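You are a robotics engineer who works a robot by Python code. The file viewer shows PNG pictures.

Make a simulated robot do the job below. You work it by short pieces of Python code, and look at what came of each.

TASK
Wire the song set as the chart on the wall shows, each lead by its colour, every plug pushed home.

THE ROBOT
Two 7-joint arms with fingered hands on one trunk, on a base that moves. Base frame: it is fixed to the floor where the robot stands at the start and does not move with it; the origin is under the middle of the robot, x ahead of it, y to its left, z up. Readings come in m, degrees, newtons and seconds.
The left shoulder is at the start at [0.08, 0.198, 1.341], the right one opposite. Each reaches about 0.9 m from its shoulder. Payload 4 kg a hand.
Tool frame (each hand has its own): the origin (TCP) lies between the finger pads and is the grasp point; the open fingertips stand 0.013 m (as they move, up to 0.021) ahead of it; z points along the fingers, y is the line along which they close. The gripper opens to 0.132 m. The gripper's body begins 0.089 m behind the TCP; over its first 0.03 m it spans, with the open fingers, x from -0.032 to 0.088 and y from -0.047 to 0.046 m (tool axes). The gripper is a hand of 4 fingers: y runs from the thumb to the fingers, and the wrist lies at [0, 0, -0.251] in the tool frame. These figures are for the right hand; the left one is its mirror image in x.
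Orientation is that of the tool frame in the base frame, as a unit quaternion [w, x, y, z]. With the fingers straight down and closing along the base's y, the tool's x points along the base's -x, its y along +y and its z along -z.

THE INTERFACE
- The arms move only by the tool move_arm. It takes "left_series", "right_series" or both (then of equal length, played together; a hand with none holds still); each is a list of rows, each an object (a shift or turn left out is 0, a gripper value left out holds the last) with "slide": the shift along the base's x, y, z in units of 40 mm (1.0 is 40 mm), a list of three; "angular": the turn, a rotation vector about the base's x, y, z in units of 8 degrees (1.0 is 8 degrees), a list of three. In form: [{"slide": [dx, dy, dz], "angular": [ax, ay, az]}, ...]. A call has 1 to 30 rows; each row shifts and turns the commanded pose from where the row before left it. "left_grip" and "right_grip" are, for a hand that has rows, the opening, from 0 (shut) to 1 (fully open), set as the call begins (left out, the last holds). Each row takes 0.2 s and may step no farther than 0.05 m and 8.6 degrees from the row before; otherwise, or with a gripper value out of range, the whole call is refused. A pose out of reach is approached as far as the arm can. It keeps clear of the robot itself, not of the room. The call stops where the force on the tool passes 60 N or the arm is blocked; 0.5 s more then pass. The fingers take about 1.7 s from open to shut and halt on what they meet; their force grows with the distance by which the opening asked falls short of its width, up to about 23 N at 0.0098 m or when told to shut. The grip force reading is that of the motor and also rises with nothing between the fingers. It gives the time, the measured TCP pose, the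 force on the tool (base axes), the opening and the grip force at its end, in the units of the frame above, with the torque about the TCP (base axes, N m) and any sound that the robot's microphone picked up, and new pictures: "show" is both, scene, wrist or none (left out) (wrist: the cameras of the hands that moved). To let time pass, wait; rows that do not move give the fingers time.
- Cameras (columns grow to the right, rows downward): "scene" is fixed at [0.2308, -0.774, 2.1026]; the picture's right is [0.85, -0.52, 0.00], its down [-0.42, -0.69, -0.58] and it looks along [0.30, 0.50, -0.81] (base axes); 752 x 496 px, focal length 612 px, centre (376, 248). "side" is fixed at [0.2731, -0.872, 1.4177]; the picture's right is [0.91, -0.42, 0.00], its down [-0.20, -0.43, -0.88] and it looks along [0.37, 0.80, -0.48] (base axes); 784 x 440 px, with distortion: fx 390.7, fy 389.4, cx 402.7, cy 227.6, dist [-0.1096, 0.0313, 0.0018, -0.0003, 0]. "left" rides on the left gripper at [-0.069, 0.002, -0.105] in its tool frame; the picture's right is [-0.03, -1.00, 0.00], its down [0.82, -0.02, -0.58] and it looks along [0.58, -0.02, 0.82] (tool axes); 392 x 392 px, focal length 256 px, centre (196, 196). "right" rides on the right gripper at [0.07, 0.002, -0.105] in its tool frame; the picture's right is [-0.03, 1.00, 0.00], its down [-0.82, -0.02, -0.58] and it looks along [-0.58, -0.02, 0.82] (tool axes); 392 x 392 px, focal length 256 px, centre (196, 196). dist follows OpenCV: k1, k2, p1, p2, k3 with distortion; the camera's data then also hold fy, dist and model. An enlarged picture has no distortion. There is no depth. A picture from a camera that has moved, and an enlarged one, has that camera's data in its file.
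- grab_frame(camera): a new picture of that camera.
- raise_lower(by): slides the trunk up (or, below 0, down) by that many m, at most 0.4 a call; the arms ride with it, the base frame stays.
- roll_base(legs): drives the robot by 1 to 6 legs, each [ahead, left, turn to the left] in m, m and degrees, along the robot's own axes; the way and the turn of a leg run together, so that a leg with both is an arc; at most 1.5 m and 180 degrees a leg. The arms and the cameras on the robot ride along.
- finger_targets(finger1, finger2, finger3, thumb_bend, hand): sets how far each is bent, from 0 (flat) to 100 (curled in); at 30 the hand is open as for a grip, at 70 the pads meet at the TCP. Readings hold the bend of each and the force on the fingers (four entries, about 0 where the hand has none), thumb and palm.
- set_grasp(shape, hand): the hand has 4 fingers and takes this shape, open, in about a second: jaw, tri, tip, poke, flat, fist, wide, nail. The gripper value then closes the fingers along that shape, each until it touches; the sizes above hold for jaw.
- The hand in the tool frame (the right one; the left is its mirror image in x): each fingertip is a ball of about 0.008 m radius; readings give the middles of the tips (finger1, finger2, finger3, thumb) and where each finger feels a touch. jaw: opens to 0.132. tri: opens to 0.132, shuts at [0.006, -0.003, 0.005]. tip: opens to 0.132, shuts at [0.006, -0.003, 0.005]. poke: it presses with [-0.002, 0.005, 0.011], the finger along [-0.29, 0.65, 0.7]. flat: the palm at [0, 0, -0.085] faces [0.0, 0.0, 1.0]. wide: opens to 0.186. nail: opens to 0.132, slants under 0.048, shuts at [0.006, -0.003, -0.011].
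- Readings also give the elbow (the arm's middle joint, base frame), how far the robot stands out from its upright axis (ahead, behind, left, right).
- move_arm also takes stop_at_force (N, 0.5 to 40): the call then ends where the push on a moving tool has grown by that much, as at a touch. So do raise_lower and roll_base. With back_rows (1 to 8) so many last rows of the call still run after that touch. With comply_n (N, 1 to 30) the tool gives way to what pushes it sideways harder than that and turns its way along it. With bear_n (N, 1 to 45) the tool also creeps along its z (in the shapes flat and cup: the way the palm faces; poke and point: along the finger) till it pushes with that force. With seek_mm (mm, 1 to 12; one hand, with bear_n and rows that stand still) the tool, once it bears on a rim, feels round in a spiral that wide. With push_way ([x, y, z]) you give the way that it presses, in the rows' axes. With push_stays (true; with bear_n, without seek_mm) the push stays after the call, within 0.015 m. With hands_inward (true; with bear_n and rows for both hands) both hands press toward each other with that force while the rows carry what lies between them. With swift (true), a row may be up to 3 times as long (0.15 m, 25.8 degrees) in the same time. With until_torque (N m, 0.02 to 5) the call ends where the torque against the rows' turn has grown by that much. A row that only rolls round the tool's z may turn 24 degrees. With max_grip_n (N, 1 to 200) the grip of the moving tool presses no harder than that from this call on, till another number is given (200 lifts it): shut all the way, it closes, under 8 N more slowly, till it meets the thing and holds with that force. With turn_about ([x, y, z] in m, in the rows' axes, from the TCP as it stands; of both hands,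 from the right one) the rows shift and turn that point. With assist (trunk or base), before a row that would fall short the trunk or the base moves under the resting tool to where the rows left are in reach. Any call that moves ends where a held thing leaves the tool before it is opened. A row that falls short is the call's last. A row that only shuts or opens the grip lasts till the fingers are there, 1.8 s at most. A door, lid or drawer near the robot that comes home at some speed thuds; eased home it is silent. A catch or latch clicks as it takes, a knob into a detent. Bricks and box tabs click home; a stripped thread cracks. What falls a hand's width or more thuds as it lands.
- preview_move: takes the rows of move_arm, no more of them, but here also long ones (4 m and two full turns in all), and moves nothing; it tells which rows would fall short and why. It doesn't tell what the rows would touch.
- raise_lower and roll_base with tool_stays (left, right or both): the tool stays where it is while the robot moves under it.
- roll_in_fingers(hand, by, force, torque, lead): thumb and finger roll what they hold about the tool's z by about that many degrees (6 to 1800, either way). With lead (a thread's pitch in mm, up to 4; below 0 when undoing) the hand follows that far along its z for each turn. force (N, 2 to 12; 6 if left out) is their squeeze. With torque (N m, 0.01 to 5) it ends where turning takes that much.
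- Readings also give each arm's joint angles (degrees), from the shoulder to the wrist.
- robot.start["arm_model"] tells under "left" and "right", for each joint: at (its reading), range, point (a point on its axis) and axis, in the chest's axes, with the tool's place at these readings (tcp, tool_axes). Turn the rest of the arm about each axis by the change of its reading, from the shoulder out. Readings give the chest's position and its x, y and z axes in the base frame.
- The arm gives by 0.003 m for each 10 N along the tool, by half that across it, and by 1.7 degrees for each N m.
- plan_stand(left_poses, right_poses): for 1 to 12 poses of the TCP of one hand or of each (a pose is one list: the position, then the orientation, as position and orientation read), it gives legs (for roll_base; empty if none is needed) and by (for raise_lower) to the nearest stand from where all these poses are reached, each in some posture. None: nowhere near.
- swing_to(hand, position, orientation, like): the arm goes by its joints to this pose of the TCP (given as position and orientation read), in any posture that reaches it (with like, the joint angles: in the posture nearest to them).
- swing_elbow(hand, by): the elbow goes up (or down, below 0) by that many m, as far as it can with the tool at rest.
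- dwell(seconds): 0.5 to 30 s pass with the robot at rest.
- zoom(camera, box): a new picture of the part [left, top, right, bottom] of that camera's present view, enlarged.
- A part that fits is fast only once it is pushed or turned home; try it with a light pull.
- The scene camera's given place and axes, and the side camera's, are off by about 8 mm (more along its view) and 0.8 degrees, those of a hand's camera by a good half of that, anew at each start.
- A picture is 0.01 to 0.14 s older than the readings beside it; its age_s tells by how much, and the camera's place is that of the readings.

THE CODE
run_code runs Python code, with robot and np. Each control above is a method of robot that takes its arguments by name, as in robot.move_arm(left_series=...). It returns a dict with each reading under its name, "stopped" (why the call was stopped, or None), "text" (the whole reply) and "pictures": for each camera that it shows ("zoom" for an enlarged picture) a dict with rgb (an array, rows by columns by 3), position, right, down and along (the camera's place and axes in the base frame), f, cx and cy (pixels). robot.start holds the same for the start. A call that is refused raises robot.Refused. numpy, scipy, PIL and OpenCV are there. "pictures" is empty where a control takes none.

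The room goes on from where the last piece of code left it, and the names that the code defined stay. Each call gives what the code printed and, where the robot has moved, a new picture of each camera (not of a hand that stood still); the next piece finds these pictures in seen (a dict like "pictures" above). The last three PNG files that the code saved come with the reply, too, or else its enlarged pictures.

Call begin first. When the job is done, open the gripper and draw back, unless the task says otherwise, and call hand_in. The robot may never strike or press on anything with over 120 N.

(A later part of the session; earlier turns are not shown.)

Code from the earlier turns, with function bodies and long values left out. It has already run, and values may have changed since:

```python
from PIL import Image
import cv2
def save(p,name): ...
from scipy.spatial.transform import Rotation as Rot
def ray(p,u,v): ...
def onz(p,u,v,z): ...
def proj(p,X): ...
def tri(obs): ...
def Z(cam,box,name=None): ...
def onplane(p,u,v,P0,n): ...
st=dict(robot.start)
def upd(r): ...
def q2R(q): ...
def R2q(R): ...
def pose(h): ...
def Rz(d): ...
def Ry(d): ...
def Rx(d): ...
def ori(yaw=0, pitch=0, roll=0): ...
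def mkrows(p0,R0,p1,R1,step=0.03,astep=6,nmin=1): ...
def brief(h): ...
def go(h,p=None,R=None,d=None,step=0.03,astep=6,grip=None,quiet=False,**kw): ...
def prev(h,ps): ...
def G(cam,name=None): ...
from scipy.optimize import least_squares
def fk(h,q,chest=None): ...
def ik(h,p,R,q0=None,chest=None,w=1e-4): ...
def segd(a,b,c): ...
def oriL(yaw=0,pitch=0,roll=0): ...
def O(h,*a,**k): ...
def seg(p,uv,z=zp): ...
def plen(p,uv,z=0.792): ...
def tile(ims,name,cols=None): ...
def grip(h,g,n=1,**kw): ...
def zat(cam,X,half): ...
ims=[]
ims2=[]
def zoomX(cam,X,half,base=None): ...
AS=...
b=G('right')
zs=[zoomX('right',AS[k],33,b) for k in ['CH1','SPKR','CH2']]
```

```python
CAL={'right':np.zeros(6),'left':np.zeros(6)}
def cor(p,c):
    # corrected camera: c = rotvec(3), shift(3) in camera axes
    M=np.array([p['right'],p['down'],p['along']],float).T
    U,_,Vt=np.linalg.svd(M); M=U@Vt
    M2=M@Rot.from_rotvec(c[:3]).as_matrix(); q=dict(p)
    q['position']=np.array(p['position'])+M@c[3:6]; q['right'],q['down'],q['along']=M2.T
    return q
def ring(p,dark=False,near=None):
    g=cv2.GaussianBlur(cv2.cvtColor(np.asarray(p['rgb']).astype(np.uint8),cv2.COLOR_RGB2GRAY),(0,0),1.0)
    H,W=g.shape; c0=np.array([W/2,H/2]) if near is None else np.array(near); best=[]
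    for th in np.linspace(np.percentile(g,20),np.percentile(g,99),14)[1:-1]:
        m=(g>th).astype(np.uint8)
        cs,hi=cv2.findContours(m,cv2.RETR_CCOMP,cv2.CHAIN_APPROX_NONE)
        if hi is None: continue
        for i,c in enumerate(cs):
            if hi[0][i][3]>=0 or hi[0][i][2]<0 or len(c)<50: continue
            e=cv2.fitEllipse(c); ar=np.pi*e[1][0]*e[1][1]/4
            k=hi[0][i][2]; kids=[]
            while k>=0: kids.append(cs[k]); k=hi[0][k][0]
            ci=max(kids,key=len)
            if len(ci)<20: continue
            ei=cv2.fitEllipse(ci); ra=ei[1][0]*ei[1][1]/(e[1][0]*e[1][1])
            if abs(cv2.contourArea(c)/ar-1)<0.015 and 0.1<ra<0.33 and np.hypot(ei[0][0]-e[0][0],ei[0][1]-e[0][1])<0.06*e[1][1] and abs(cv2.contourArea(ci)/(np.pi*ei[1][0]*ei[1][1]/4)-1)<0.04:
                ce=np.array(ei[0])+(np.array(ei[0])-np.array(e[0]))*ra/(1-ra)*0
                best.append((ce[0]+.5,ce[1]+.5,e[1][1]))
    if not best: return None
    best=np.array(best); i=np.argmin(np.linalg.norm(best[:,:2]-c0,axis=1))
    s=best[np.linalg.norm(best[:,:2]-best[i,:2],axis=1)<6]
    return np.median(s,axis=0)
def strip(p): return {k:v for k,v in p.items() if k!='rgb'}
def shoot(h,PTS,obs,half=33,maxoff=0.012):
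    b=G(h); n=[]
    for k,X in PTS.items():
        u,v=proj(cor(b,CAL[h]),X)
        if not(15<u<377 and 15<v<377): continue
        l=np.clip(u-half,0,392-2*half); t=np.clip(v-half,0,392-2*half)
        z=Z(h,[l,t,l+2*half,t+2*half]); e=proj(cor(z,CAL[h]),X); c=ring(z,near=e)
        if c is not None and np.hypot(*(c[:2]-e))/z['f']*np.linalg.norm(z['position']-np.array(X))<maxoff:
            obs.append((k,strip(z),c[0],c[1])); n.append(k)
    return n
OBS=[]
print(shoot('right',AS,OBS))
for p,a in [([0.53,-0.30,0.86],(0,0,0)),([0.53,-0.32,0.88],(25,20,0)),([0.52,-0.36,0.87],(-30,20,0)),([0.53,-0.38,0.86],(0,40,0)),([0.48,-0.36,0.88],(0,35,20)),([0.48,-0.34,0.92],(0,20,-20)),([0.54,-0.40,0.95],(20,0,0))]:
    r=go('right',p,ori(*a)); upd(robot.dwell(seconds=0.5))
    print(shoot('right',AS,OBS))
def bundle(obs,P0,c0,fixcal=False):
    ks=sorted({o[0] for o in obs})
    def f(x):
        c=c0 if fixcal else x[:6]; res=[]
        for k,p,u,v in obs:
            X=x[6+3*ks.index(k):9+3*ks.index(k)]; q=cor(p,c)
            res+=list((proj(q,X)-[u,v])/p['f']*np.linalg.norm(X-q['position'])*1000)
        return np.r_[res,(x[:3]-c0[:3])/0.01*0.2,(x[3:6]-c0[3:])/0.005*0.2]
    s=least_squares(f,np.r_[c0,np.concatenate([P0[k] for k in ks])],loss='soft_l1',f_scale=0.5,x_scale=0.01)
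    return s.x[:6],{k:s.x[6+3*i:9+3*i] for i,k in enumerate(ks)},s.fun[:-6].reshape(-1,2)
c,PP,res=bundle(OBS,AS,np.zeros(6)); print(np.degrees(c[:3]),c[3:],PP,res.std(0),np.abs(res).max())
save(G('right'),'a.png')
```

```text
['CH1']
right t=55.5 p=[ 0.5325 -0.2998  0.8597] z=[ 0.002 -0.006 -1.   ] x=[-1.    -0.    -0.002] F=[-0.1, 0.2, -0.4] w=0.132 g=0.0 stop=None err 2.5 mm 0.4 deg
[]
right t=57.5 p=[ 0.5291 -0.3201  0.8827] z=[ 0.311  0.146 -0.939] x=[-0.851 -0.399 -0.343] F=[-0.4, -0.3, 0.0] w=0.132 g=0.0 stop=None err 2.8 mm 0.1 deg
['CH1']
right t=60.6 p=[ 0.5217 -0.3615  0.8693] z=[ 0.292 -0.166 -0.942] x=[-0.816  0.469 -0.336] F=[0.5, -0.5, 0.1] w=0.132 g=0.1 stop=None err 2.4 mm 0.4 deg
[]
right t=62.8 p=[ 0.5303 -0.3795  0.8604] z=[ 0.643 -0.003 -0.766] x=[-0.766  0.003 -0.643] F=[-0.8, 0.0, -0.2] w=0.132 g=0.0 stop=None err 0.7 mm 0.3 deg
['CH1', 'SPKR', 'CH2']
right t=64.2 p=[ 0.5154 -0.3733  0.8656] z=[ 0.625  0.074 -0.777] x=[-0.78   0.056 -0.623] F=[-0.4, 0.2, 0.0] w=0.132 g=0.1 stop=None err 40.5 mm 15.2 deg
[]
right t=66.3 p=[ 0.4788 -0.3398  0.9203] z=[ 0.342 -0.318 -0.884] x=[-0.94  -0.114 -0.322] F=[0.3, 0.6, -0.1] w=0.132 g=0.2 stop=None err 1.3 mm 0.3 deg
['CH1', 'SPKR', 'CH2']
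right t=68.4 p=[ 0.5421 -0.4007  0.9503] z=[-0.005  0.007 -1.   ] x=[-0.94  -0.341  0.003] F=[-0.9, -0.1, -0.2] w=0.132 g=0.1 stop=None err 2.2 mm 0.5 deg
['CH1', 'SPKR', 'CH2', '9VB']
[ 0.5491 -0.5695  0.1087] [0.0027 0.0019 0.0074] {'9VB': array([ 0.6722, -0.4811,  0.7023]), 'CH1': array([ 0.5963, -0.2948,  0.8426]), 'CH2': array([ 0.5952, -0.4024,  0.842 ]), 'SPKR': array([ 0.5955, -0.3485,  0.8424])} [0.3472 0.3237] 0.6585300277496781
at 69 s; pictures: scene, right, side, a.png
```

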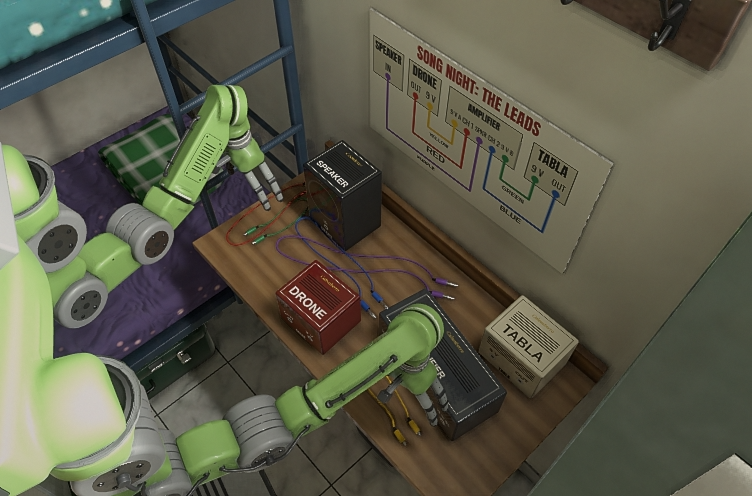

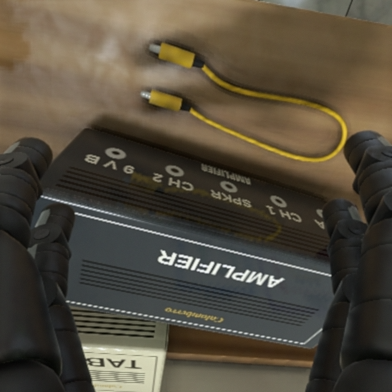

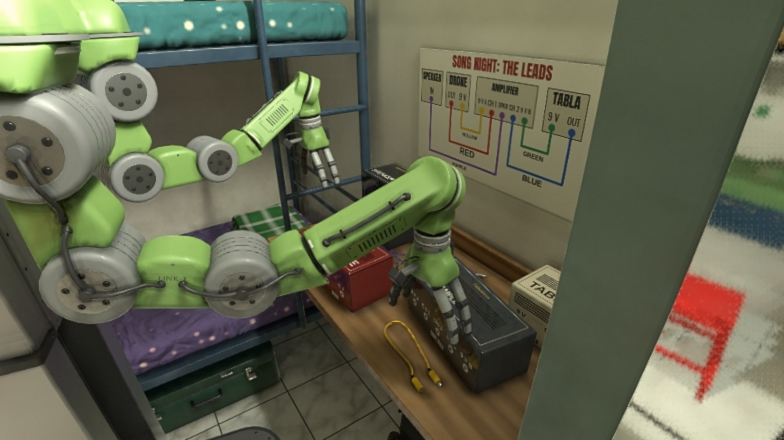

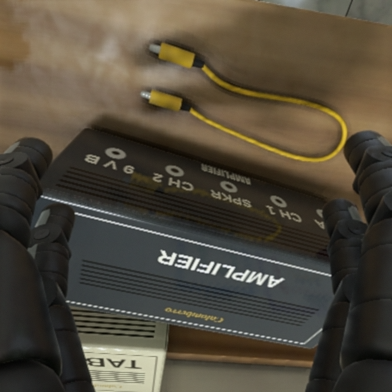

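```python
from scipy.ndimage import map_coordinates
def projN(p,X):
    d=X-np.array(p['position']); z=d@p['along']
    return p['cx']+p['f']*(d@p['right'])/z, p['cy']+p.get('fy',p['f'])*(d@p['down'])/z
def rect(p,X,e1,e2,half=0.025,res=0.0002):
    n=int(round(half/res)); s=np.arange(-n,n+1)*res
    P=np.array(X)+s[None,:,None]*e1+s[:,None,None]*e2
    u,v=projN(p,P)
    return cv2.remap(np.asarray(p['rgb']).astype(np.uint8),(u-.5).astype(np.float32),(v-.5).astype(np.float32),cv2.INTER_LINEAR,borderMode=cv2.BORDER_REPLICATE)
def face(hd):
    a=np.radians(hd); return np.array([np.cos(a),np.sin(a),0]),np.array([np.sin(a),-np.cos(a),0]),np.array([0,0,-1.])
def ring2(p,X,hd,R0=0.0085,pol=1):
    n,e1,e2=face(hd); res=0.0002
    im=rect(p,X,e1,e2); g=cv2.cvtColor(im,cv2.COLOR_RGB2GRAY).astype(np.float32); N=g.shape[0]//2
    best=(-1,)
    for sc in [0.88,0.94,1,1.06,1.12]:
        Ro=R0*sc/res; m=int(Ro*1.2); yy,xx=np.mgrid[-m:m+1,-m:m+1]; rr=np.hypot(xx,yy)
        T=((rr<Ro)&(rr>Ro*0.46)).astype(np.float32)
        if pol<0: T=(rr>Ro*0.44).astype(np.float32)
        M=cv2.matchTemplate(g,T,cv2.TM_CCOEFF_NORMED); _,mx,_,loc=cv2.minMaxLoc(M)
        if mx>best[0]: best=(mx,loc[0]+m,loc[1]+m,Ro)
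    sc,cx,cy,Ro=best
    gs=cv2.GaussianBlur(g,(0,0),0.8); th=np.linspace(0,2*np.pi,90,endpoint=False)
    rs=np.arange(Ro*0.85,Ro*1.15,0.25) if pol>0 else np.arange(Ro*0.33,Ro*0.52,0.25)
    pr=map_coordinates(gs,[cy+np.sin(th)[:,None]*rs,cx+np.cos(th)[:,None]*rs],order=1)
    d=-np.gradient(pr,axis=1)*pol; d=np.clip(d-0.5*d.max(1,keepdims=True),0,None)+1e-9; re=(d*rs).sum(1)/d.sum(1)
    px,py=cx+np.cos(th)*re,cy+np.sin(th)*re
    s=least_squares(lambda x:np.hypot(px-x[0],py-x[1])-x[2]-x[3]*np.cos(2*th)-x[4]*np.sin(2*th),[cx,cy,re.mean(),0,0],loss='cauchy',f_scale=0.5)
    Xc=np.array(X)+(s.x[0]-N)*res*e1+(s.x[1]-N)*res*e2
    return proj(p,Xc),sc,s.x[2]*res,float(np.median(np.abs(s.fun)))*res,Xc
def shoot(h,PTS,hd,obs,half=33,pol=1,keep=None):
    b=G(h); n=[]
    for k,X in PTS.items():
        u,v=proj(cor(b,CAL[h]),X)
        if not(15<u<377 and 15<v<377): continue
        l=np.clip(u-half,0,392-2*half); t=np.clip(v-half,0,392-2*half)
        z=Z(h,[l,t,l+2*half,t+2*half]); uv,sc,rad,rms,Xc=ring2(cor(z,CAL[h]),X,hd[k] if isinstance(hd,dict) else hd,pol=pol)
        if keep is not None: keep.append(z)
        if sc>0.7 and rms<0.00015:
            obs.append((k,strip(z),uv[0],uv[1])); n.append((k,round(sc,2),round(rad*1000,2)))
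    return n
CAL['right']=c
AS={k:np.array([0.5955,-0.3485+0.0538*(2-i),0.8423]) for i,k in enumerate(['9VA','CH1','SPKR','CH2','9VB'])}
OBS=[]
print(shoot('right',AS,-0.5,OBS))
for p,a in [([0.52,-0.35,0.89],(0,5,0)),([0.53,-0.30,0.86],(0,0,0)),([0.53,-0.32,0.88],(30,20,0)),([0.52,-0.36,0.87],(-30,20,0)),([0.54,-0.38,0.86],(0,40,0)),([0.53,-0.36,0.90],(0,25,15)),([0.48,-0.34,0.92],(0,20,-20)),([0.53,-0.38,0.87],(-45,0,0))]:
    r=go('right',p,ori(*a),quiet=True); upd(robot.dwell(seconds=0.5))
    print(shoot('right',AS,-0.5,OBS))
c,PP,res=bundle(OBS,AS,np.zeros(6)); print(np.degrees(c[:3]),c[3:],PP,res.std(0),np.abs(res).max())
save(G('right'),'a.png')
```

```text
[('CH1', 0.93, np.float64(8.64)), ('SPKR', 0.93, np.float64(8.66)), ('CH2', 0.93, np.float64(8.73)), ('9VB', 0.91, np.float64(8.81))]
[('CH1', 0.95, np.float64(8.64)), ('SPKR', 0.94, np.float64(8.66)), ('CH2', 0.93, np.float64(8.73))]
[('9VA', 0.93, np.float64(8.44)), ('CH1', 0.96, np.float64(8.59)), ('SPKR', 0.96, np.float64(8.6))]
[('9VA', 0.94, np.float64(8.48)), ('CH1', 0.95, np.float64(8.63)), ('SPKR', 0.95, np.float64(8.65))]
[('CH1', 0.8, np.float64(8.31)), ('SPKR', 0.95, np.float64(8.53)), ('CH2', 0.95, np.float64(8.6)), ('9VB', 0.93, np.float64(8.68))]
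[('CH1', 0.96, np.float64(8.53)), ('SPKR', 0.96, np.float64(8.55)), ('CH2', 0.93, np.float64(8.6)), ('9VB', 0.92, np.float64(8.66))]
[('9VA', 0.93, np.float64(8.46)), ('CH1', 0.95, np.float64(8.59)), ('SPKR', 0.96, np.float64(8.59)), ('CH2', 0.95, np.float64(8.63))]
[('CH1', 0.95, np.float64(8.61)), ('SPKR', 0.95, np.float64(8.63)), ('CH2', 0.94, np.float64(8.68)), ('9VB', 0.92, np.float64(8.76))]
[('CH2', 0.94, np.float64(8.61)), ('9VB', 0.92, np.float64(8.71))]
[ 0.6286 -0.9923  0.1537] [0.0021 0.0018 0.0037] {'9VA': array([ 0.5988, -0.241 ,  0.8417]), '9VB': array([ 0.594 , -0.46  ,  0.8423]), 'CH1': array([ 0.5967, -0.2962,  0.8428]), 'CH2': array([ 0.5947, -0.4053,  0.8426]), 'SPKR': array([ 0.596 , -0.3508,  0.8427])} [0.3246 0.6223] 1.5751452616778443
at 86 s; pictures: scene, right, side, a.png
```

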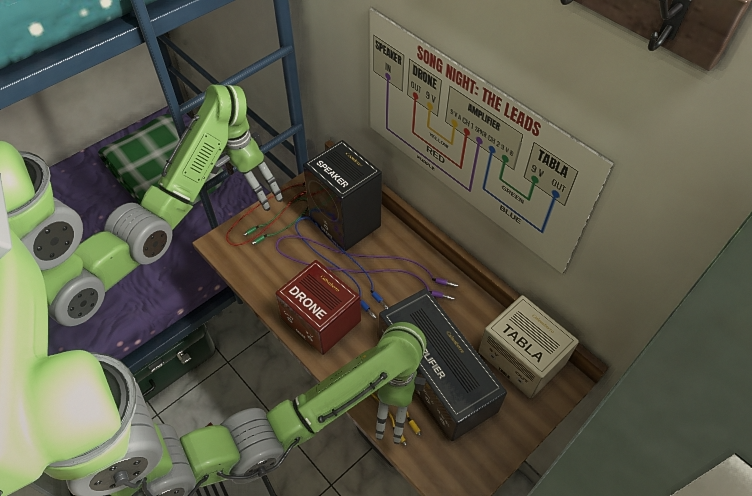

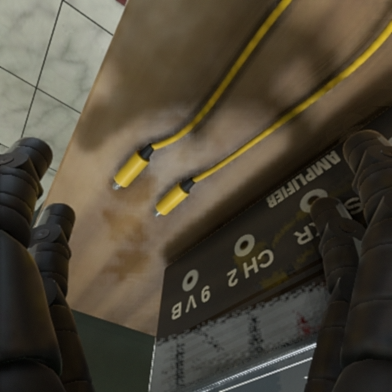

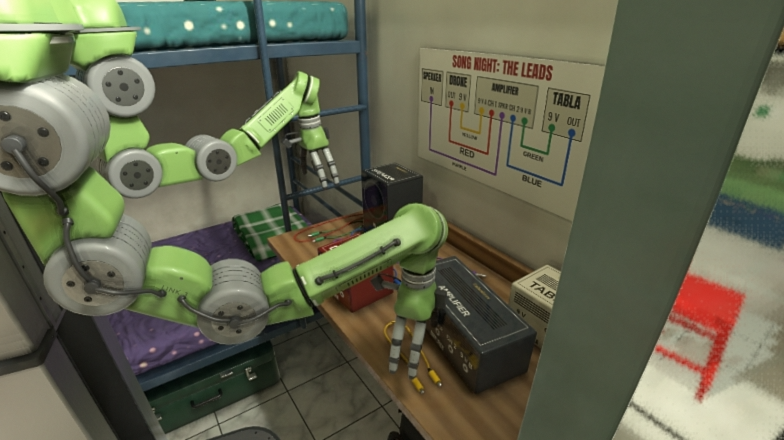

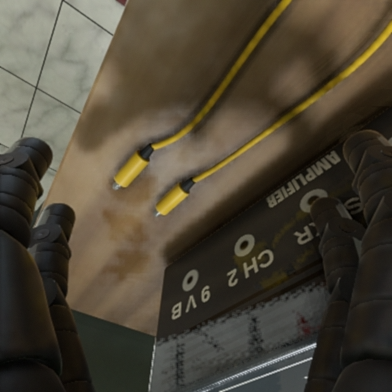

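```python
CAL['right']=c.copy(); AS={k:v.copy() for k,v in PP.items()}
def cmask(rgb,col):
    a=cv2.GaussianBlur(np.asarray(rgb).astype(np.float32),(0,0),1.0); R_,G_,B_=a[...,0],a[...,1],a[...,2]; s=R_+G_+B_+6
    if col=='yellow': f=((R_+G_)/2-B_)/s-0.30; f=np.minimum(f,G_/(R_+1)-0.66)
    if col=='red': f=(R_-np.maximum(G_,B_))/s-0.30
    if col=='green': f=(G_-np.maximum(R_,B_))/s-0.07
    if col=='blue': f=(B_-np.maximum(R_,G_))/s-0.08
    if col=='purple': f=(np.minimum(B_,R_*1.6)-G_)/s-0.08
    return ((f>0)&(s>36)).astype(np.uint8)
def axv(hd,el=0):
    a,e=np.radians([hd,el]); return np.array([np.cos(a)*np.cos(e),np.sin(a)*np.cos(e),np.sin(e)])
def circ(C,a,r,n=48):
    e1=np.cross(a,[0.01,0.02,1]); e1/=np.linalg.norm(e1); e2=np.cross(a,e1); t=np.linspace(0,2*np.pi,n,endpoint=False)
    return C+r*(np.cos(t)[:,None]*e1+np.sin(t)[:,None]*e2)
from scipy.spatial import ConvexHull
def cylhull(p,C,a,r,L):
    P=np.r_[circ(C+a*L/2,a,r),circ(C-a*L/2,a,r)]; u,v=projN(p,P); uv=np.c_[u,v]
    H=ConvexHull(uv); return uv[H.vertices],H.equations
def bodypts(p,col,C):
    m=cmask(p['rgb'],col); m=cv2.morphologyEx(m,cv2.MORPH_OPEN,np.ones((5,5),np.uint8))
    n,lab,stt,cen=cv2.connectedComponentsWithStats(m); e=proj(p,C)
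    pxm=p['f']/np.linalg.norm(C-p['position'])
    cand=[i for i in range(1,n) if stt[i,4]>0.3*(0.0125*pxm)**2]
    if not cand: return None
    dt=cv2.distanceTransform(m,cv2.DIST_L2,3)
    cand=[i for i in cand if dt[lab==i].max()>0.0032*pxm] or cand
    i=min(cand,key=lambda i:np.linalg.norm(cen[i]-e))
    cs,_=cv2.findContours((lab==i).astype(np.uint8),cv2.RETR_EXTERNAL,cv2.CHAIN_APPROX_NONE); c=max(cs,key=len)
    hull=cv2.convexHull(c); pts=c[:,0,:].astype(float)
    d=np.array([cv2.pointPolygonTest(hull,(float(x),float(y)),True) for x,y in pts])
    return pts[d<2.0][::2]+0.5
def fitcyl(views,col,C,hd,el=0,r=None,L=None,z=None,fixel=True):
    data=[(p,bodypts(p,col,np.array(C))) for p in views]
    def un(x):
        return np.array([x[0],x[1],x[2] if z is None else z]),axv(x[3]*100,el if fixel else x[4]*100),x[5] if r is None else r,x[6] if L is None else L
    def f(x):
        C_,a,r_,L_=un(x); out=[]
        for p,pts in data:
            _,eq=cylhull(p,C_,a,r_,L_)
            out.append(((pts@eq[:,:2].T+eq[:,2]).max(1)+0.5)*np.linalg.norm(C_-p['position'])/p['f']*1000)
        return np.concatenate(out)
    x=np.r_[C,hd/100,el/100,0.0063,0.03]
    sc=[1e-3]*3+[.02,.02,1e-3,1e-3]
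    x=least_squares(f,x,x_scale=sc,loss='soft_l1',f_scale=1.0,diff_step=1e-5).x
    s=least_squares(f,x,x_scale=sc,loss='cauchy',f_scale=0.12,diff_step=1e-5); C_,a,r_,L_=un(s.x)
    ims=[]
    for p,pts in data:
        im=np.clip(np.asarray(p['rgb']).astype(float)*1.4,0,255).astype(np.uint8).copy(); uv,_=cylhull(p,C_,a,r_,L_)
        cv2.polylines(im,[np.round(uv-.5).astype(np.int32)],True,(0,255,255),1)
        for x_,y_ in pts: im[int(y_),int(x_)]=(255,0,255)
        ims.append(im)
    return dict(C=C_,a=a,hd=float(np.degrees(np.arctan2(a[1],a[0]))),el=float(np.degrees(np.arcsin(a[2]))),r=r_,L=L_,rms=float(np.median(np.abs(s.fun)))),ims
def hz(h,X,half=33):
    b=G(h); u,v=proj(cor(b,CAL[h]),X)
    l=np.clip(u-half,0,392-2*half); t=np.clip(v-half,0,392-2*half)
    return cor(Z(h,[l,t,l+2*half,t+2*half]),CAL[h])
Y1=np.array([0.51,-0.433,0.806]); vs=[hz('right',Y1,36)]
for p,a in [([0.49,-0.42,0.87],(-80,0,0)),([0.50,-0.43,0.88],(0,15,0))]:
    go('right',p,ori(*a)); upd(robot.dwell(seconds=0.5)); vs.append(hz('right',Y1,40))
f,ims=fitcyl(vs,'yellow',Y1,-90); print(f); tile(ims,'a.png')
```

```text
right t=88.3 p=[ 0.4933 -0.4197  0.8712] z=[ 0.003 -0.008 -1.   ] x=[-0.159  0.987 -0.009] F=[0.6, 0.2, 0.6] w=0.1319 g=0.1 stop=None err 3.5 mm 1.0 deg
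right t=91.8 p=[ 0.5008 -0.432   0.878 ] z=[ 0.256 -0.004 -0.967] x=[-0.967 -0.001 -0.256] F=[0.0, -0.7, 0.0] w=0.1319 g=0.1 stop=None err 2.9 mm 0.3 deg
{'C': array([ 0.5078, -0.4304,  0.8092]), 'a': array([ 0.0166, -0.9999,  0.    ]), 'hd': -89.04870197729687, 'el': 0.0, 'r': np.float64(0.005859389588037211), 'L': np.float64(0.027559875916279723), 'rms': 0.1054730654079831}
at 92 s; pictures: scene, right, side, a.png
```

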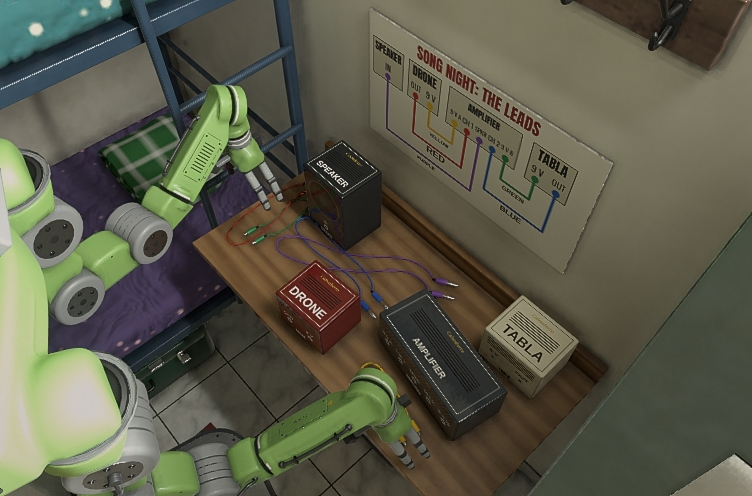

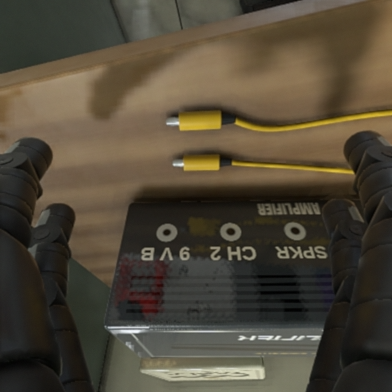

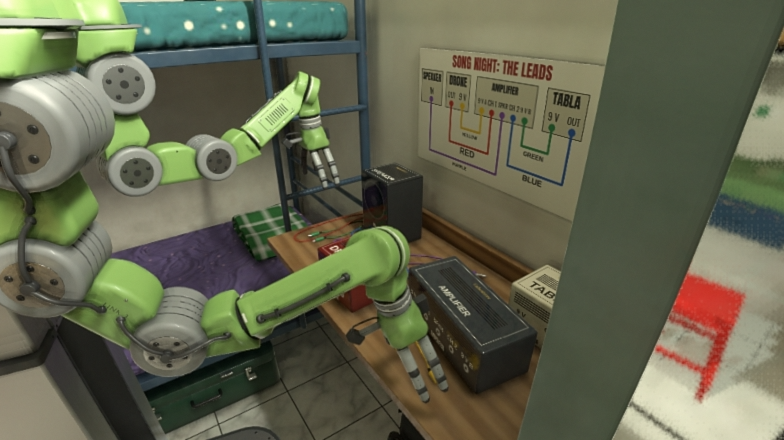

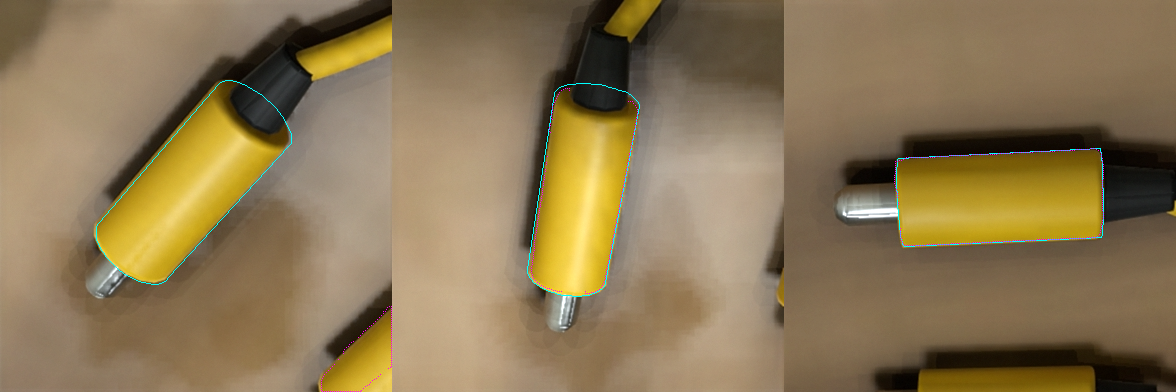

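```python
PR,PL=0.006,0.028
ZT=0.803
def settle(h,p,R,tol=0.0007,n=3,**kw):
    for i in range(n):
        p0,R0=pose(h)
        if np.linalg.norm(p0-p)<tol and np.degrees(Rot.from_matrix(R0@R.T).magnitude())<0.5: break
        go(h,p,R,quiet=True,**kw)
f,ims=fitcyl(vs[1:],'yellow',f['C'],-89,r=PR,L=PL); print(f)
C,a=f['C'],f['a']; R=ori(f['hd'])
tcp=C-0.022*a; tcp[2]=ZT+0.013+0.03
grip('right',0.2); go('right',tcp,R); settle('right',tcp,R); print(brief('right'),st['right_fingertips'])
v=hz('right',C,45); f2,ims=fitcyl([v],'yellow',C,f['hd'],r=PR,L=PL,z=ZT+PR); print(f2); tile(ims+[cmask(v['rgb'],'yellow')[...,None].repeat(3,2)*255],'a.png')
```

```text
{'C': array([ 0.5083, -0.4304,  0.8084]), 'a': array([ 0.0208, -0.9998,  0.    ]), 'hd': -88.80823528635389, 'el': 0.0, 'r': 0.006, 'L': 0.028, 'rms': 0.11453848913265083}
right t=98.4 p=[ 0.5074 -0.4082  0.8455] z=[ 0.001 -0.001 -1.   ] x=[-0.02   1.    -0.001] F=[-0.3, -0.5, -0.4] w=0.027 g=0.0 stop=None err 0.7 mm 0.1 deg
right t=98.4 p=[ 0.5074 -0.4082  0.8455] z=[ 0.001 -0.001 -1.   ] x=[-0.02   1.    -0.001] F=[-0.3, -0.5, -0.4] w=0.027 g=0.0 stop=None [[0.0188, 0.0215, 0.0059], [-0.0173, 0.0209, 0.0063], [-0.0187, -0.0213, 0.0047], [0.0185, -0.0206, 0.0044]]
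{'C': array([ 0.5101, -0.4302,  0.809 ]), 'a': array([ 0.0128, -0.9999,  0.    ]), 'hd': -89.26504313989618, 'el': 0.0, 'r': 0.006, 'L': 0.028, 'rms': 0.12154444977965244}
at 98 s; pictures: scene, right, side, a.png
```

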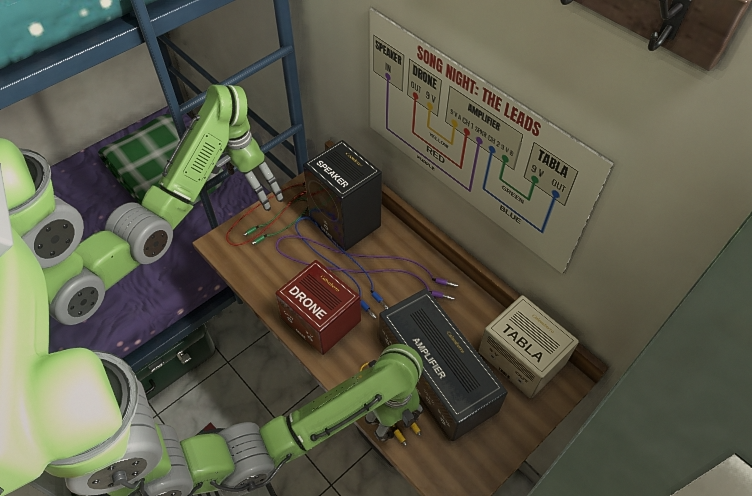

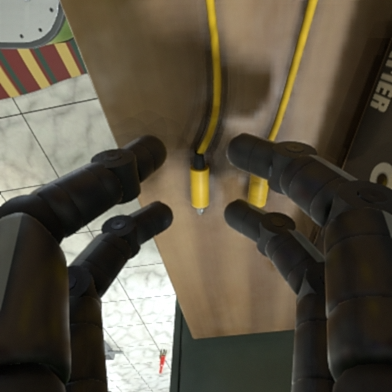

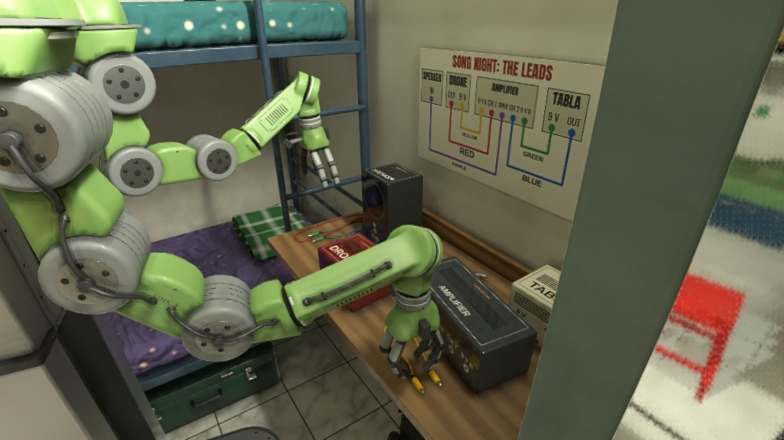

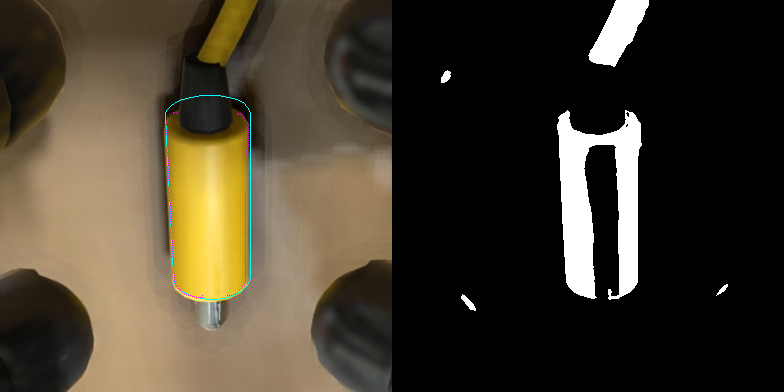

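```python
def cmask(rgb,col):
    a=cv2.GaussianBlur(np.asarray(rgb).astype(np.float32),(0,0),1.0); R_,G_,B_=a[...,0],a[...,1],a[...,2]; s=R_+G_+B_+6
    if col=='yellow': f=((R_+G_)/2-B_)/s-np.interp(G_,[90,170,220],[0.27,0.22,0.13]); f=np.minimum(f,G_/(R_+1)-0.68)
    if col=='red': f=(R_-np.maximum(G_,B_))/s-np.interp(R_,[120,220],[0.28,0.18])
    if col=='green': f=(G_-np.maximum(R_,B_))/s-0.04
    if col=='blue': f=(B_-np.maximum(R_,G_))/s-0.07
    if col=='purple': f=(np.minimum(B_,R_*1.6)-G_)/s-0.06
    return ((f>0)&(s>36)).astype(np.uint8)
f2,ims=fitcyl([v],'yellow',C,f['hd'],L=PL,z=ZT+PR); print(f2); tile(ims+[cmask(v['rgb'],'yellow')[...,None].repeat(3,2)*255],'a.png')
C=f2['C']; tcp=C-0.022*f2['a']; tcp[2]=ZT+0.013+0.008
go('right',tcp,R); settle('right',tcp,R)
r=go('right',d=[0,0,-0.016],step=0.001,stop_at_force=2.5)
print(r['text'])
```

```text
{'C': array([ 0.5098, -0.4307,  0.809 ]), 'a': array([ 0.0119, -0.9999,  0.    ]), 'hd': -89.31738299718987, 'el': 0.0, 'r': np.float64(0.005776945051697347), 'L': 0.028, 'rms': 0.02713020546888019}
right t=99.0 p=[ 0.5099 -0.4078  0.8249] z=[-0.001 -0.001 -1.   ] x=[-0.023  1.    -0.001] F=[0.6, -0.2, -0.8] w=0.027 g=0.0 stop=None err 1.3 mm 0.2 deg
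right t=103.3 p=[ 0.5114 -0.4076  0.8149] z=[ 0.004 -0.004 -1.   ] x=[-0.024  1.    -0.004] F=[0.2, -0.2, 1.7] w=0.027 g=0.0 stop=stopped in row 13 (right hand): the force on the tool changed by as much as was asked; the commanded pose now lies on the row's line, as far along as the tool got err 7.0 mm 0.2 deg
time: 103.3
left_position: [0.499, 0.2025, 1.0184]
left_orientation: [-0.003, 0.995, 0.085, 0.044]
left_ft_force: [1.0, -0.5, -0.7]
left_ft_torque: [0.03, 0.0, 0.01]
left_width: 0.1297
left_grasp_force: 0.1
left_shape: jaw
left_bend: [30.0, 30.0, 30.0, 31.0]
left_finger forces: [0.0, 0.1, 0.0, 0.0, 0.1, 0.0]
left_fingertips: [[-0.0182, 0.0735, 0.0048], [0.0184, 0.0744, 0.0049], [0.0182, -0.0736, 0.0048], [-0.0176, -0.0736, 0.0053]]
left_joint angles: [24.7, -6.9, 77.3, 48.9, 117.9, 152.2, 12.5]
left_elbow: [0.216, 0.0822, 1.1505]
right_position: [0.5114, -0.4076, 0.8149]
right_orientation: [0.003, 0.699, 0.716, 0.0]
right_ft_force: [0.2, -0.2, 1.7]
right_ft_torque: [-0.02, 0.01, -0.01]
right_width: 0.027
right_grasp_force: 0.0
right_shape: jaw
right_bend: [62.0, 62.0, 62.0, 62.0]
right_finger forces: [0.0, 1.0, 0.0, 0.0, 0.1, 0.1]
right_fingertips: [[0.0188, 0.0215, 0.0059], [-0.0182, 0.0199, 0.0047], [-0.0187, -0.0213, 0.0047], [0.0185, -0.0206, 0.0044]]
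right_touch: [-, [-0.0168, 0.0205, 0.0141], -, -]
right_joint angles: [3.9, 4.3, 23.6, 73.2, 135.5, 125.8, 130.2]
right_elbow: [0.2006, -0.3865, 1.0433]
right joints allow a turn about the tool's z of: [40.0, -310.0]
trunk travel left (down, up): [-0.752, 0.088]
robot x, y, heading: [-0.0056, -0.1796, -0.1]
stands out: [0.572, 0.275, 0.469, 0.287]
chest position: [0.0017, -0.1772, 1.3417]
chest axes: [[1.0, -0.0045, -0.0021], [0.0045, 1.0, -0.0004], [0.0021, 0.0004, 1.0]]
stopped in row 13 (right hand): the force on the tool changed by as much as was asked; the commanded pose now lies on the row's line, as far along as the tool got
at 103 s; pictures: scene, right, side, a.png
```

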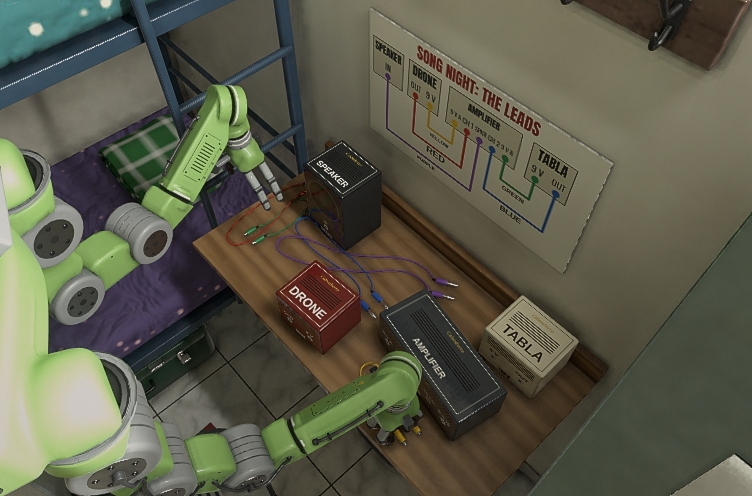

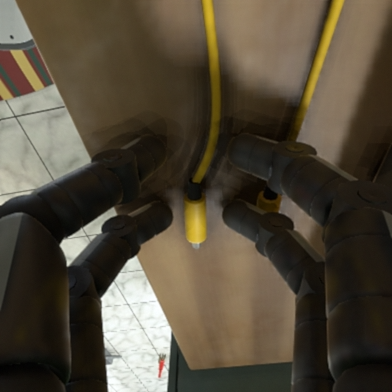

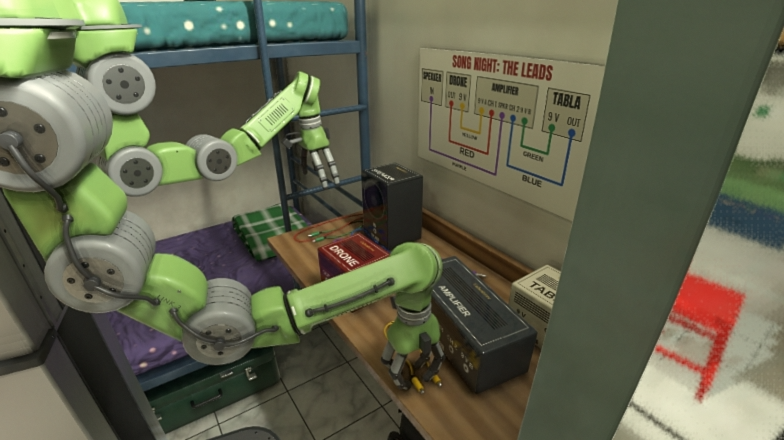

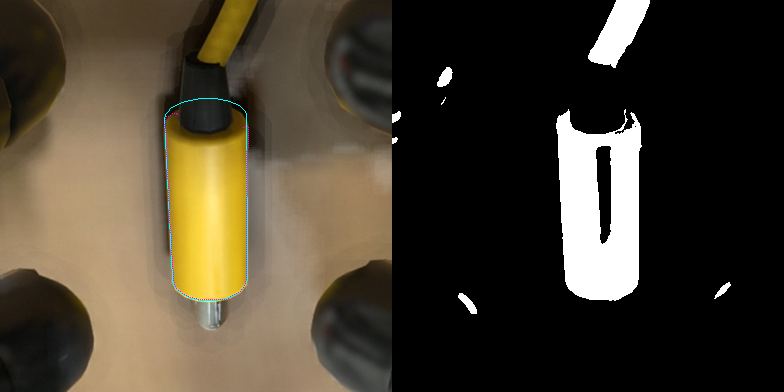

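```python
ZT=0.8005
def fing(h): 
    print('  tips',st[h+'_fingertips'],'ff',st[h+'_finger forces'],'bend',st[h+'_bend'],'touch',st.get(h+'_touch'))
r=grip('right',0,max_grip_n=10); print(brief('right')); fing('right')
r=upd(robot.dwell(seconds=0.5)); print(brief('right')); fing('right')
go('right',d=[0,0,0.024],step=0.006); fing('right')
v=hz('right',pose('right')[0]+0.02*f2['a']+[0,0,-0.007],50); s=zat('side',pose('right')[0],37); tile([v,s],'a.png')
```

```text
right t=104.0 p=[ 0.5114 -0.4073  0.8149] z=[ 0.001 -0.001 -1.   ] x=[-0.024  1.    -0.001] F=[0.0, -0.4, 2.9] w=0.0136 g=0.0 stop=None
  tips [[0.0177, 0.016, 0.0048], [-0.0175, 0.0136, 0.0056], [-0.0181, -0.0166, 0.0048], [0.0185, -0.0145, 0.0049]] ff [0.0, 0.8, 0.0, 0.0, 0.4, 0.0] bend [65.0, 66.0, 65.0, 66.0] touch [None, [-0.0175, 0.0129, 0.0151], None, [0.02, -0.015, 0.0138]]
right t=104.5 p=[ 0.51   -0.407   0.8138] z=[ 0.004 -0.004 -1.   ] x=[-0.024  1.    -0.004] F=[0.8, 0.1, 1.2] w=0.0016 g=0.1 stop=None
  tips [[0.0181, 0.0115, 0.0044], [-0.017, 0.01, 0.0059], [-0.0183, -0.0149, 0.006], [0.0182, -0.0059, 0.0051]] ff [0.0, 1.9, 0.8, 0.1, 0.0, 0.1] bend [68.0, 68.0, 66.0, 70.0] touch [None, [-0.0179, 0.0067, 0.0107], [-0.0175, -0.0077, 0.0085], None]
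right t=106.1 p=[ 0.5097 -0.4064  0.8391] z=[ 0.  0. -1.] x=[-0.017  1.     0.   ] F=[0.2, -0.1, -0.2] w=0.0002 g=10.4 stop=None err 1.5 mm 0.5 deg
  tips [[0.0182, 0.0092, 0.0063], [-0.0181, 0.0043, 0.0032], [-0.018, -0.0084, 0.0034], [0.019, -0.0017, 0.0056]] ff [0.0, 0.0, 0.0, 0.0, 0.1, 0.0] bend [69.0, 72.0, 71.0, 70.0] touch [None, [-0.0179, 0.0067, 0.0107], [-0.0175, -0.0077, 0.0085], None]
at 106 s; pictures: scene, right, side, a.png
```

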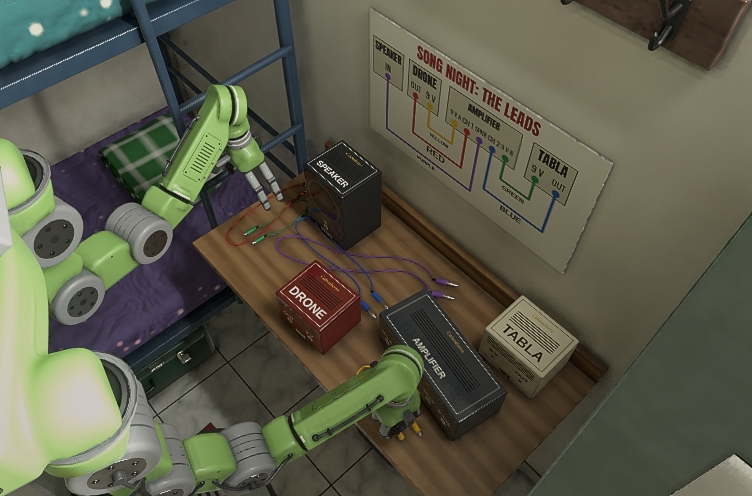

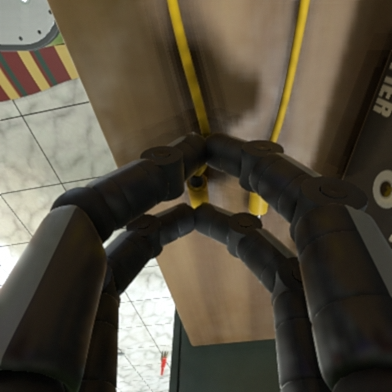

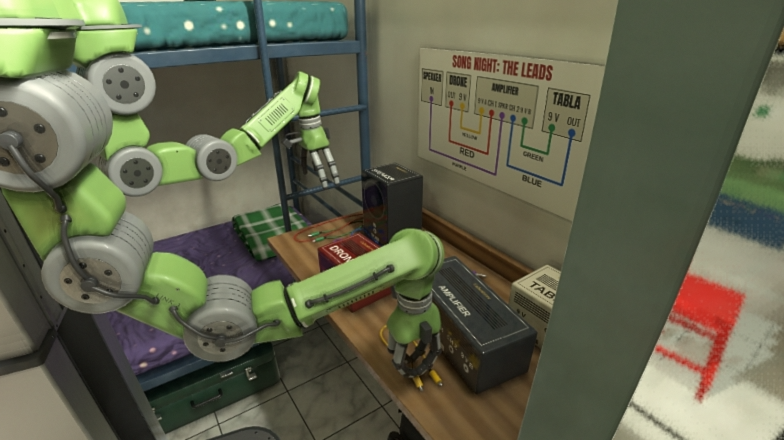

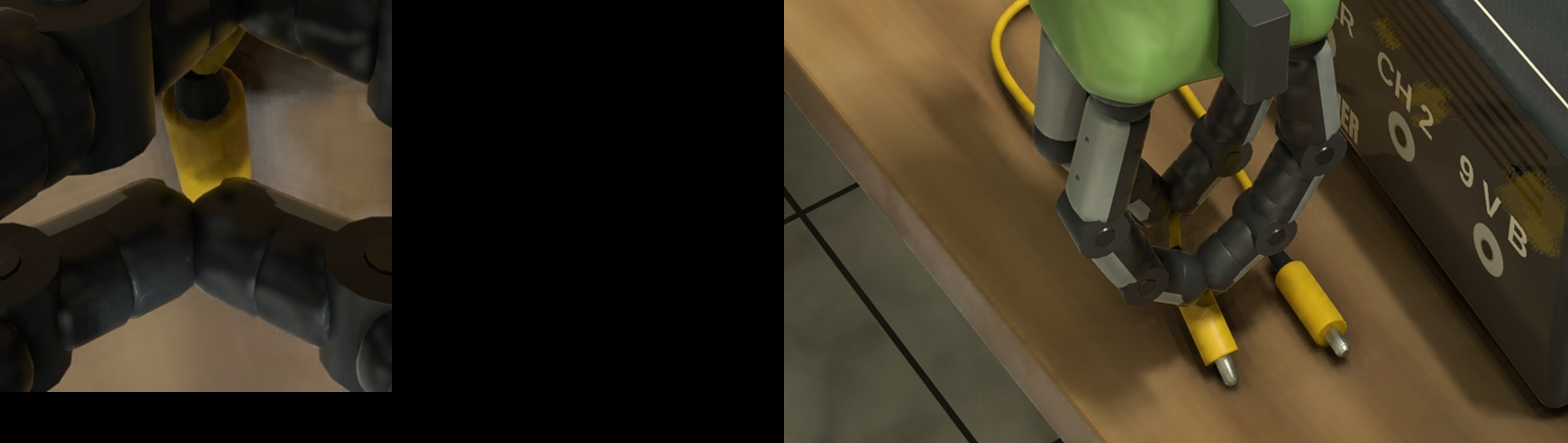

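```python
go('right',d=[0,0,-0.012],step=0.006)
grip('right',0.25); go('right',d=[0,0,0.025],step=0.01)
upd(robot.set_grasp(shape='nail',hand='right'))
r=grip('right',0.19,max_grip_n=200); upd(robot.dwell(seconds=0.5)); print(brief('right')); fing('right')
v=hz('right',C,45); f2,ims=fitcyl([v],'yellow',C,f['hd'],r=PR,L=PL,z=ZT+PR+0.002); print(f2); tile(ims+[zat('side',pose('right')[0],37)],'a.png')
```

```text
right t=107.5 p=[ 0.5098 -0.4069  0.8264] z=[ 0.  0. -1.] x=[-0.017  1.     0.   ] F=[0.1, 0.3, 0.4] w=0.0002 g=5.2 stop=None err 0.9 mm 0.0 deg
right t=109.6 p=[ 0.5102 -0.4085  0.8521] z=[ 0.  0. -1.] x=[-0.017  1.     0.   ] F=[-1.0, 1.0, 0.3] w=0.0324 g=0.1 stop=None err 1.9 mm 0.0 deg
right t=113.8 p=[ 0.5104 -0.4085  0.852 ] z=[ 0.  0. -1.] x=[-0.017  1.     0.   ] F=[0.7, 0.2, 0.3] w=0.024 g=0.0 stop=None
  tips [[0.0178, 0.0208, -0.0107], [-0.0173, 0.0201, -0.0116], [-0.0182, -0.0201, -0.0107], [0.0176, -0.021, -0.011]] ff [0.1, 0.0, 0.0, 0.1, 0.0, 0.1] bend [68.0, 68.0, 68.0, 51.0] touch [None, [-0.0179, 0.0067, 0.0107], [-0.0175, -0.0077, 0.0085], None]
{'C': array([ 0.5092, -0.4303,  0.8085]), 'a': array([-0.0047, -1.    ,  0.    ]), 'hd': -90.2716066982467, 'el': 0.0, 'r': 0.006, 'L': 0.028, 'rms': 0.11469231204185559}
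at 114 s; pictures: scene, right, side, a.png
```

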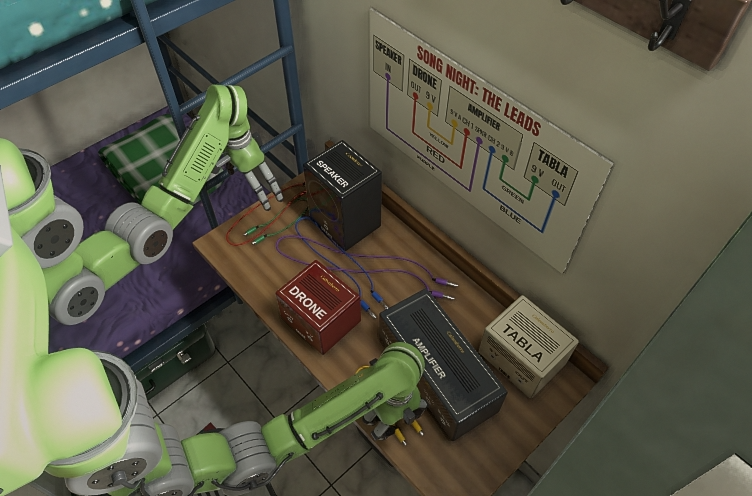

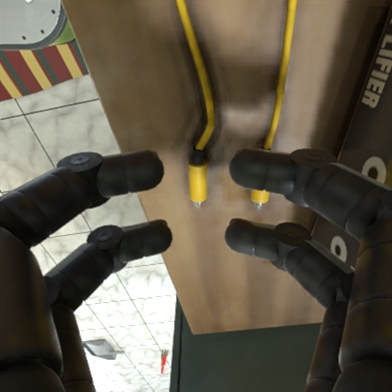

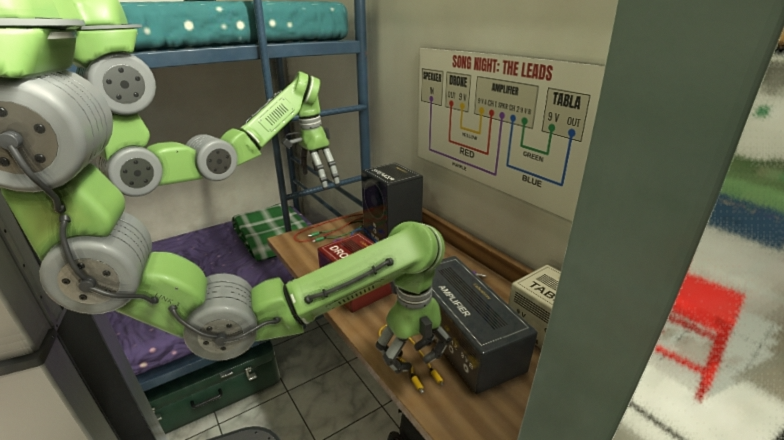

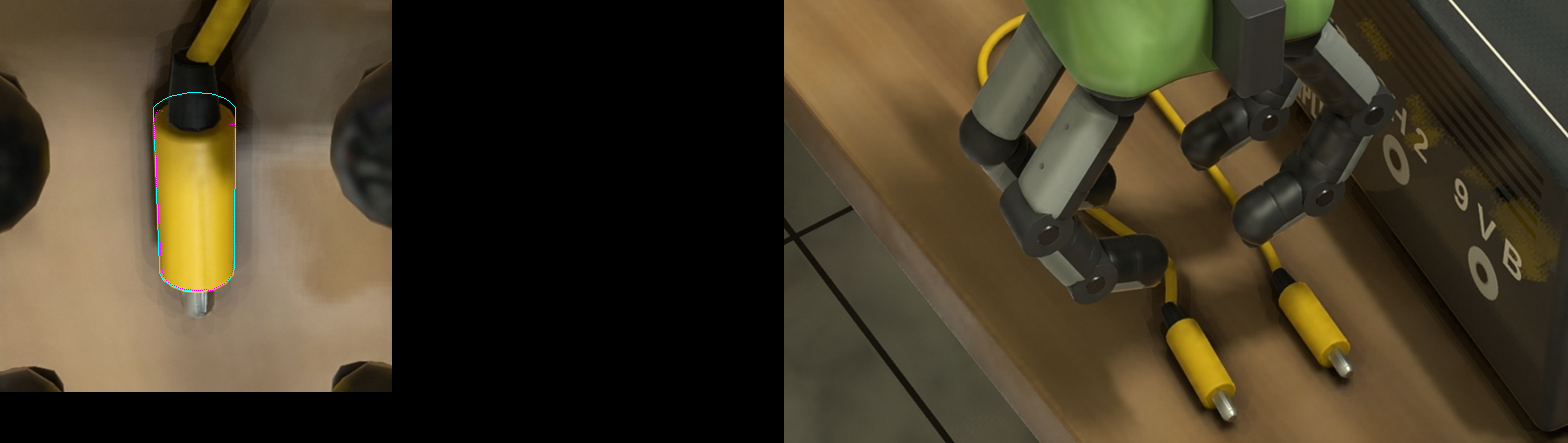

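```python
go('right',d=[-0.02,0,0.03])
upd(robot.set_grasp(shape='jaw',hand='right'))
grip('right',0.17); upd(robot.dwell(seconds=0.5))
C=f2['C']; R=ori(f2['hd']); tcp=C-0.022*f2['a']; tcp[2]=ZT+0.014+0.008
go('right',tcp+[0,0,0.02],R); go('right',tcp,R); settle('right',tcp,R)
r=go('right',d=[0,0,-0.014],step=0.001,stop_at_force=3); fing('right')
r=grip('right',0,n=3,max_grip_n=14); print(brief('right')); fing('right')
for i in range(3):
    r=upd(robot.dwell(seconds=0.7)); print(brief('right')); fing('right')
v=hz('right',C,50); s=zat('side',pose('right')[0],37); tile([v,s],'a.png')
```

```text
right t=114.6 p=[ 0.4888 -0.4072  0.8819] z=[ 0.  0. -1.] x=[-0.017  1.     0.   ] F=[-0.1, 0.0, 0.0] w=0.024 g=0.1 stop=None err 2.1 mm 0.0 deg
right t=120.1 p=[ 0.5087 -0.4097  0.8441] z=[ 0.001  0.004 -1.   ] x=[0.006 1.    0.004] F=[0.4, 0.3, 0.4] w=0.0222 g=0.0 stop=None err 2.2 mm 0.3 deg
right t=120.8 p=[ 0.5109 -0.4064  0.8212] z=[-0.006 -0.006 -1.   ] x=[ 0.007  1.    -0.006] F=[0.4, 0.5, 0.1] w=0.0222 g=0.1 stop=None err 2.8 mm 0.5 deg
right t=125.4 p=[ 0.5091 -0.4075  0.8139] z=[-0.003  0.003 -1.   ] x=[0.006 1.    0.003] F=[0.1, -0.8, -0.1] w=0.022 g=0.1 stop=stopped in row 12 (right hand): the force on the tool changed by as much as was asked; the commanded pose now lies on the row's line, as far along as the tool got err 4.5 mm 0.0 deg
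  tips [[0.0175, 0.0194, 0.0045], [-0.0173, 0.0189, 0.0053], [-0.0182, -0.0189, 0.0048], [0.0196, -0.0191, 0.0047]] ff [0.0, 0.0, 0.0, 0.0, 0.0, 0.0] bend [63.0, 63.0, 63.0, 63.0] touch [None, [-0.0179, 0.0067, 0.0107], [-0.0175, -0.0077, 0.0085], None]
right t=127.3 p=[ 0.5086 -0.4076  0.8165] z=[ 0.  0. -1.] x=[0.006 1.    0.   ] F=[-1.1, 0.2, 3.4] w=0.0003 g=5.3 stop=None
  tips [[0.0182, 0.0099, 0.0066], [-0.018, 0.01, 0.0038], [-0.018, -0.0099, 0.0052], [0.0192, -0.0066, 0.0063]] ff [0.0, 5.6, 6.3, 0.0, 0.1, 0.0] bend [69.0, 69.0, 69.0, 70.0] touch [None, [-0.0198, 0.0049, 0.0072], [-0.0186, -0.0053, 0.0082], None]
right t=128.0 p=[ 0.5086 -0.4076  0.8165] z=[ 0.  0. -1.] x=[0.006 1.    0.   ] F=[-0.4, 0.3, 2.1] w=0.0003 g=5.2 stop=None
  tips [[0.0182, 0.0099, 0.0066], [-0.0177, 0.0112, 0.0044], [-0.018, -0.0099, 0.0052], [0.0192, -0.0066, 0.0063]] ff [0.1, 5.1, 6.0, 0.0, 0.1, 0.1] bend [69.0, 69.0, 69.0, 70.0] touch [None, [-0.019, 0.0049, 0.0068], [-0.0184, -0.0048, 0.0083], None]
right t=128.7 p=[ 0.5086 -0.4076  0.8165] z=[ 0.  0. -1.] x=[0.006 1.    0.   ] F=[-0.9, -0.2, 3.4] w=0.0003 g=5.1 stop=None
  tips [[0.0182, 0.0099, 0.0066], [-0.0177, 0.0112, 0.0044], [-0.018, -0.0099, 0.0052], [0.0192, -0.0066, 0.0063]] ff [0.0, 5.0, 6.0, 0.0, 0.1, 0.0] bend [69.0, 69.0, 69.0, 70.0] touch [None, [-0.0194, 0.005, 0.0075], [-0.018, -0.0056, 0.0082], None]
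right t=129.4 p=[ 0.5086 -0.4076  0.8165] z=[ 0.  0. -1.] x=[0.006 1.    0.   ] F=[-1.4, 0.4, 3.7] w=0.0003 g=5.3 stop=None
  tips [[0.0182, 0.0099, 0.0066], [-0.0177, 0.0112, 0.0044], [-0.018, -0.0099, 0.0052], [0.0192, -0.0066, 0.0063]] ff [0.1, 5.0, 6.0, 0.1, 0.0, 0.1] bend [69.0, 69.0, 69.0, 70.0] touch [None, [-0.0181, 0.0057, 0.0068], [-0.0186, -0.0047, 0.0087], None]
at 129 s; pictures: scene, right, side, a.png
```

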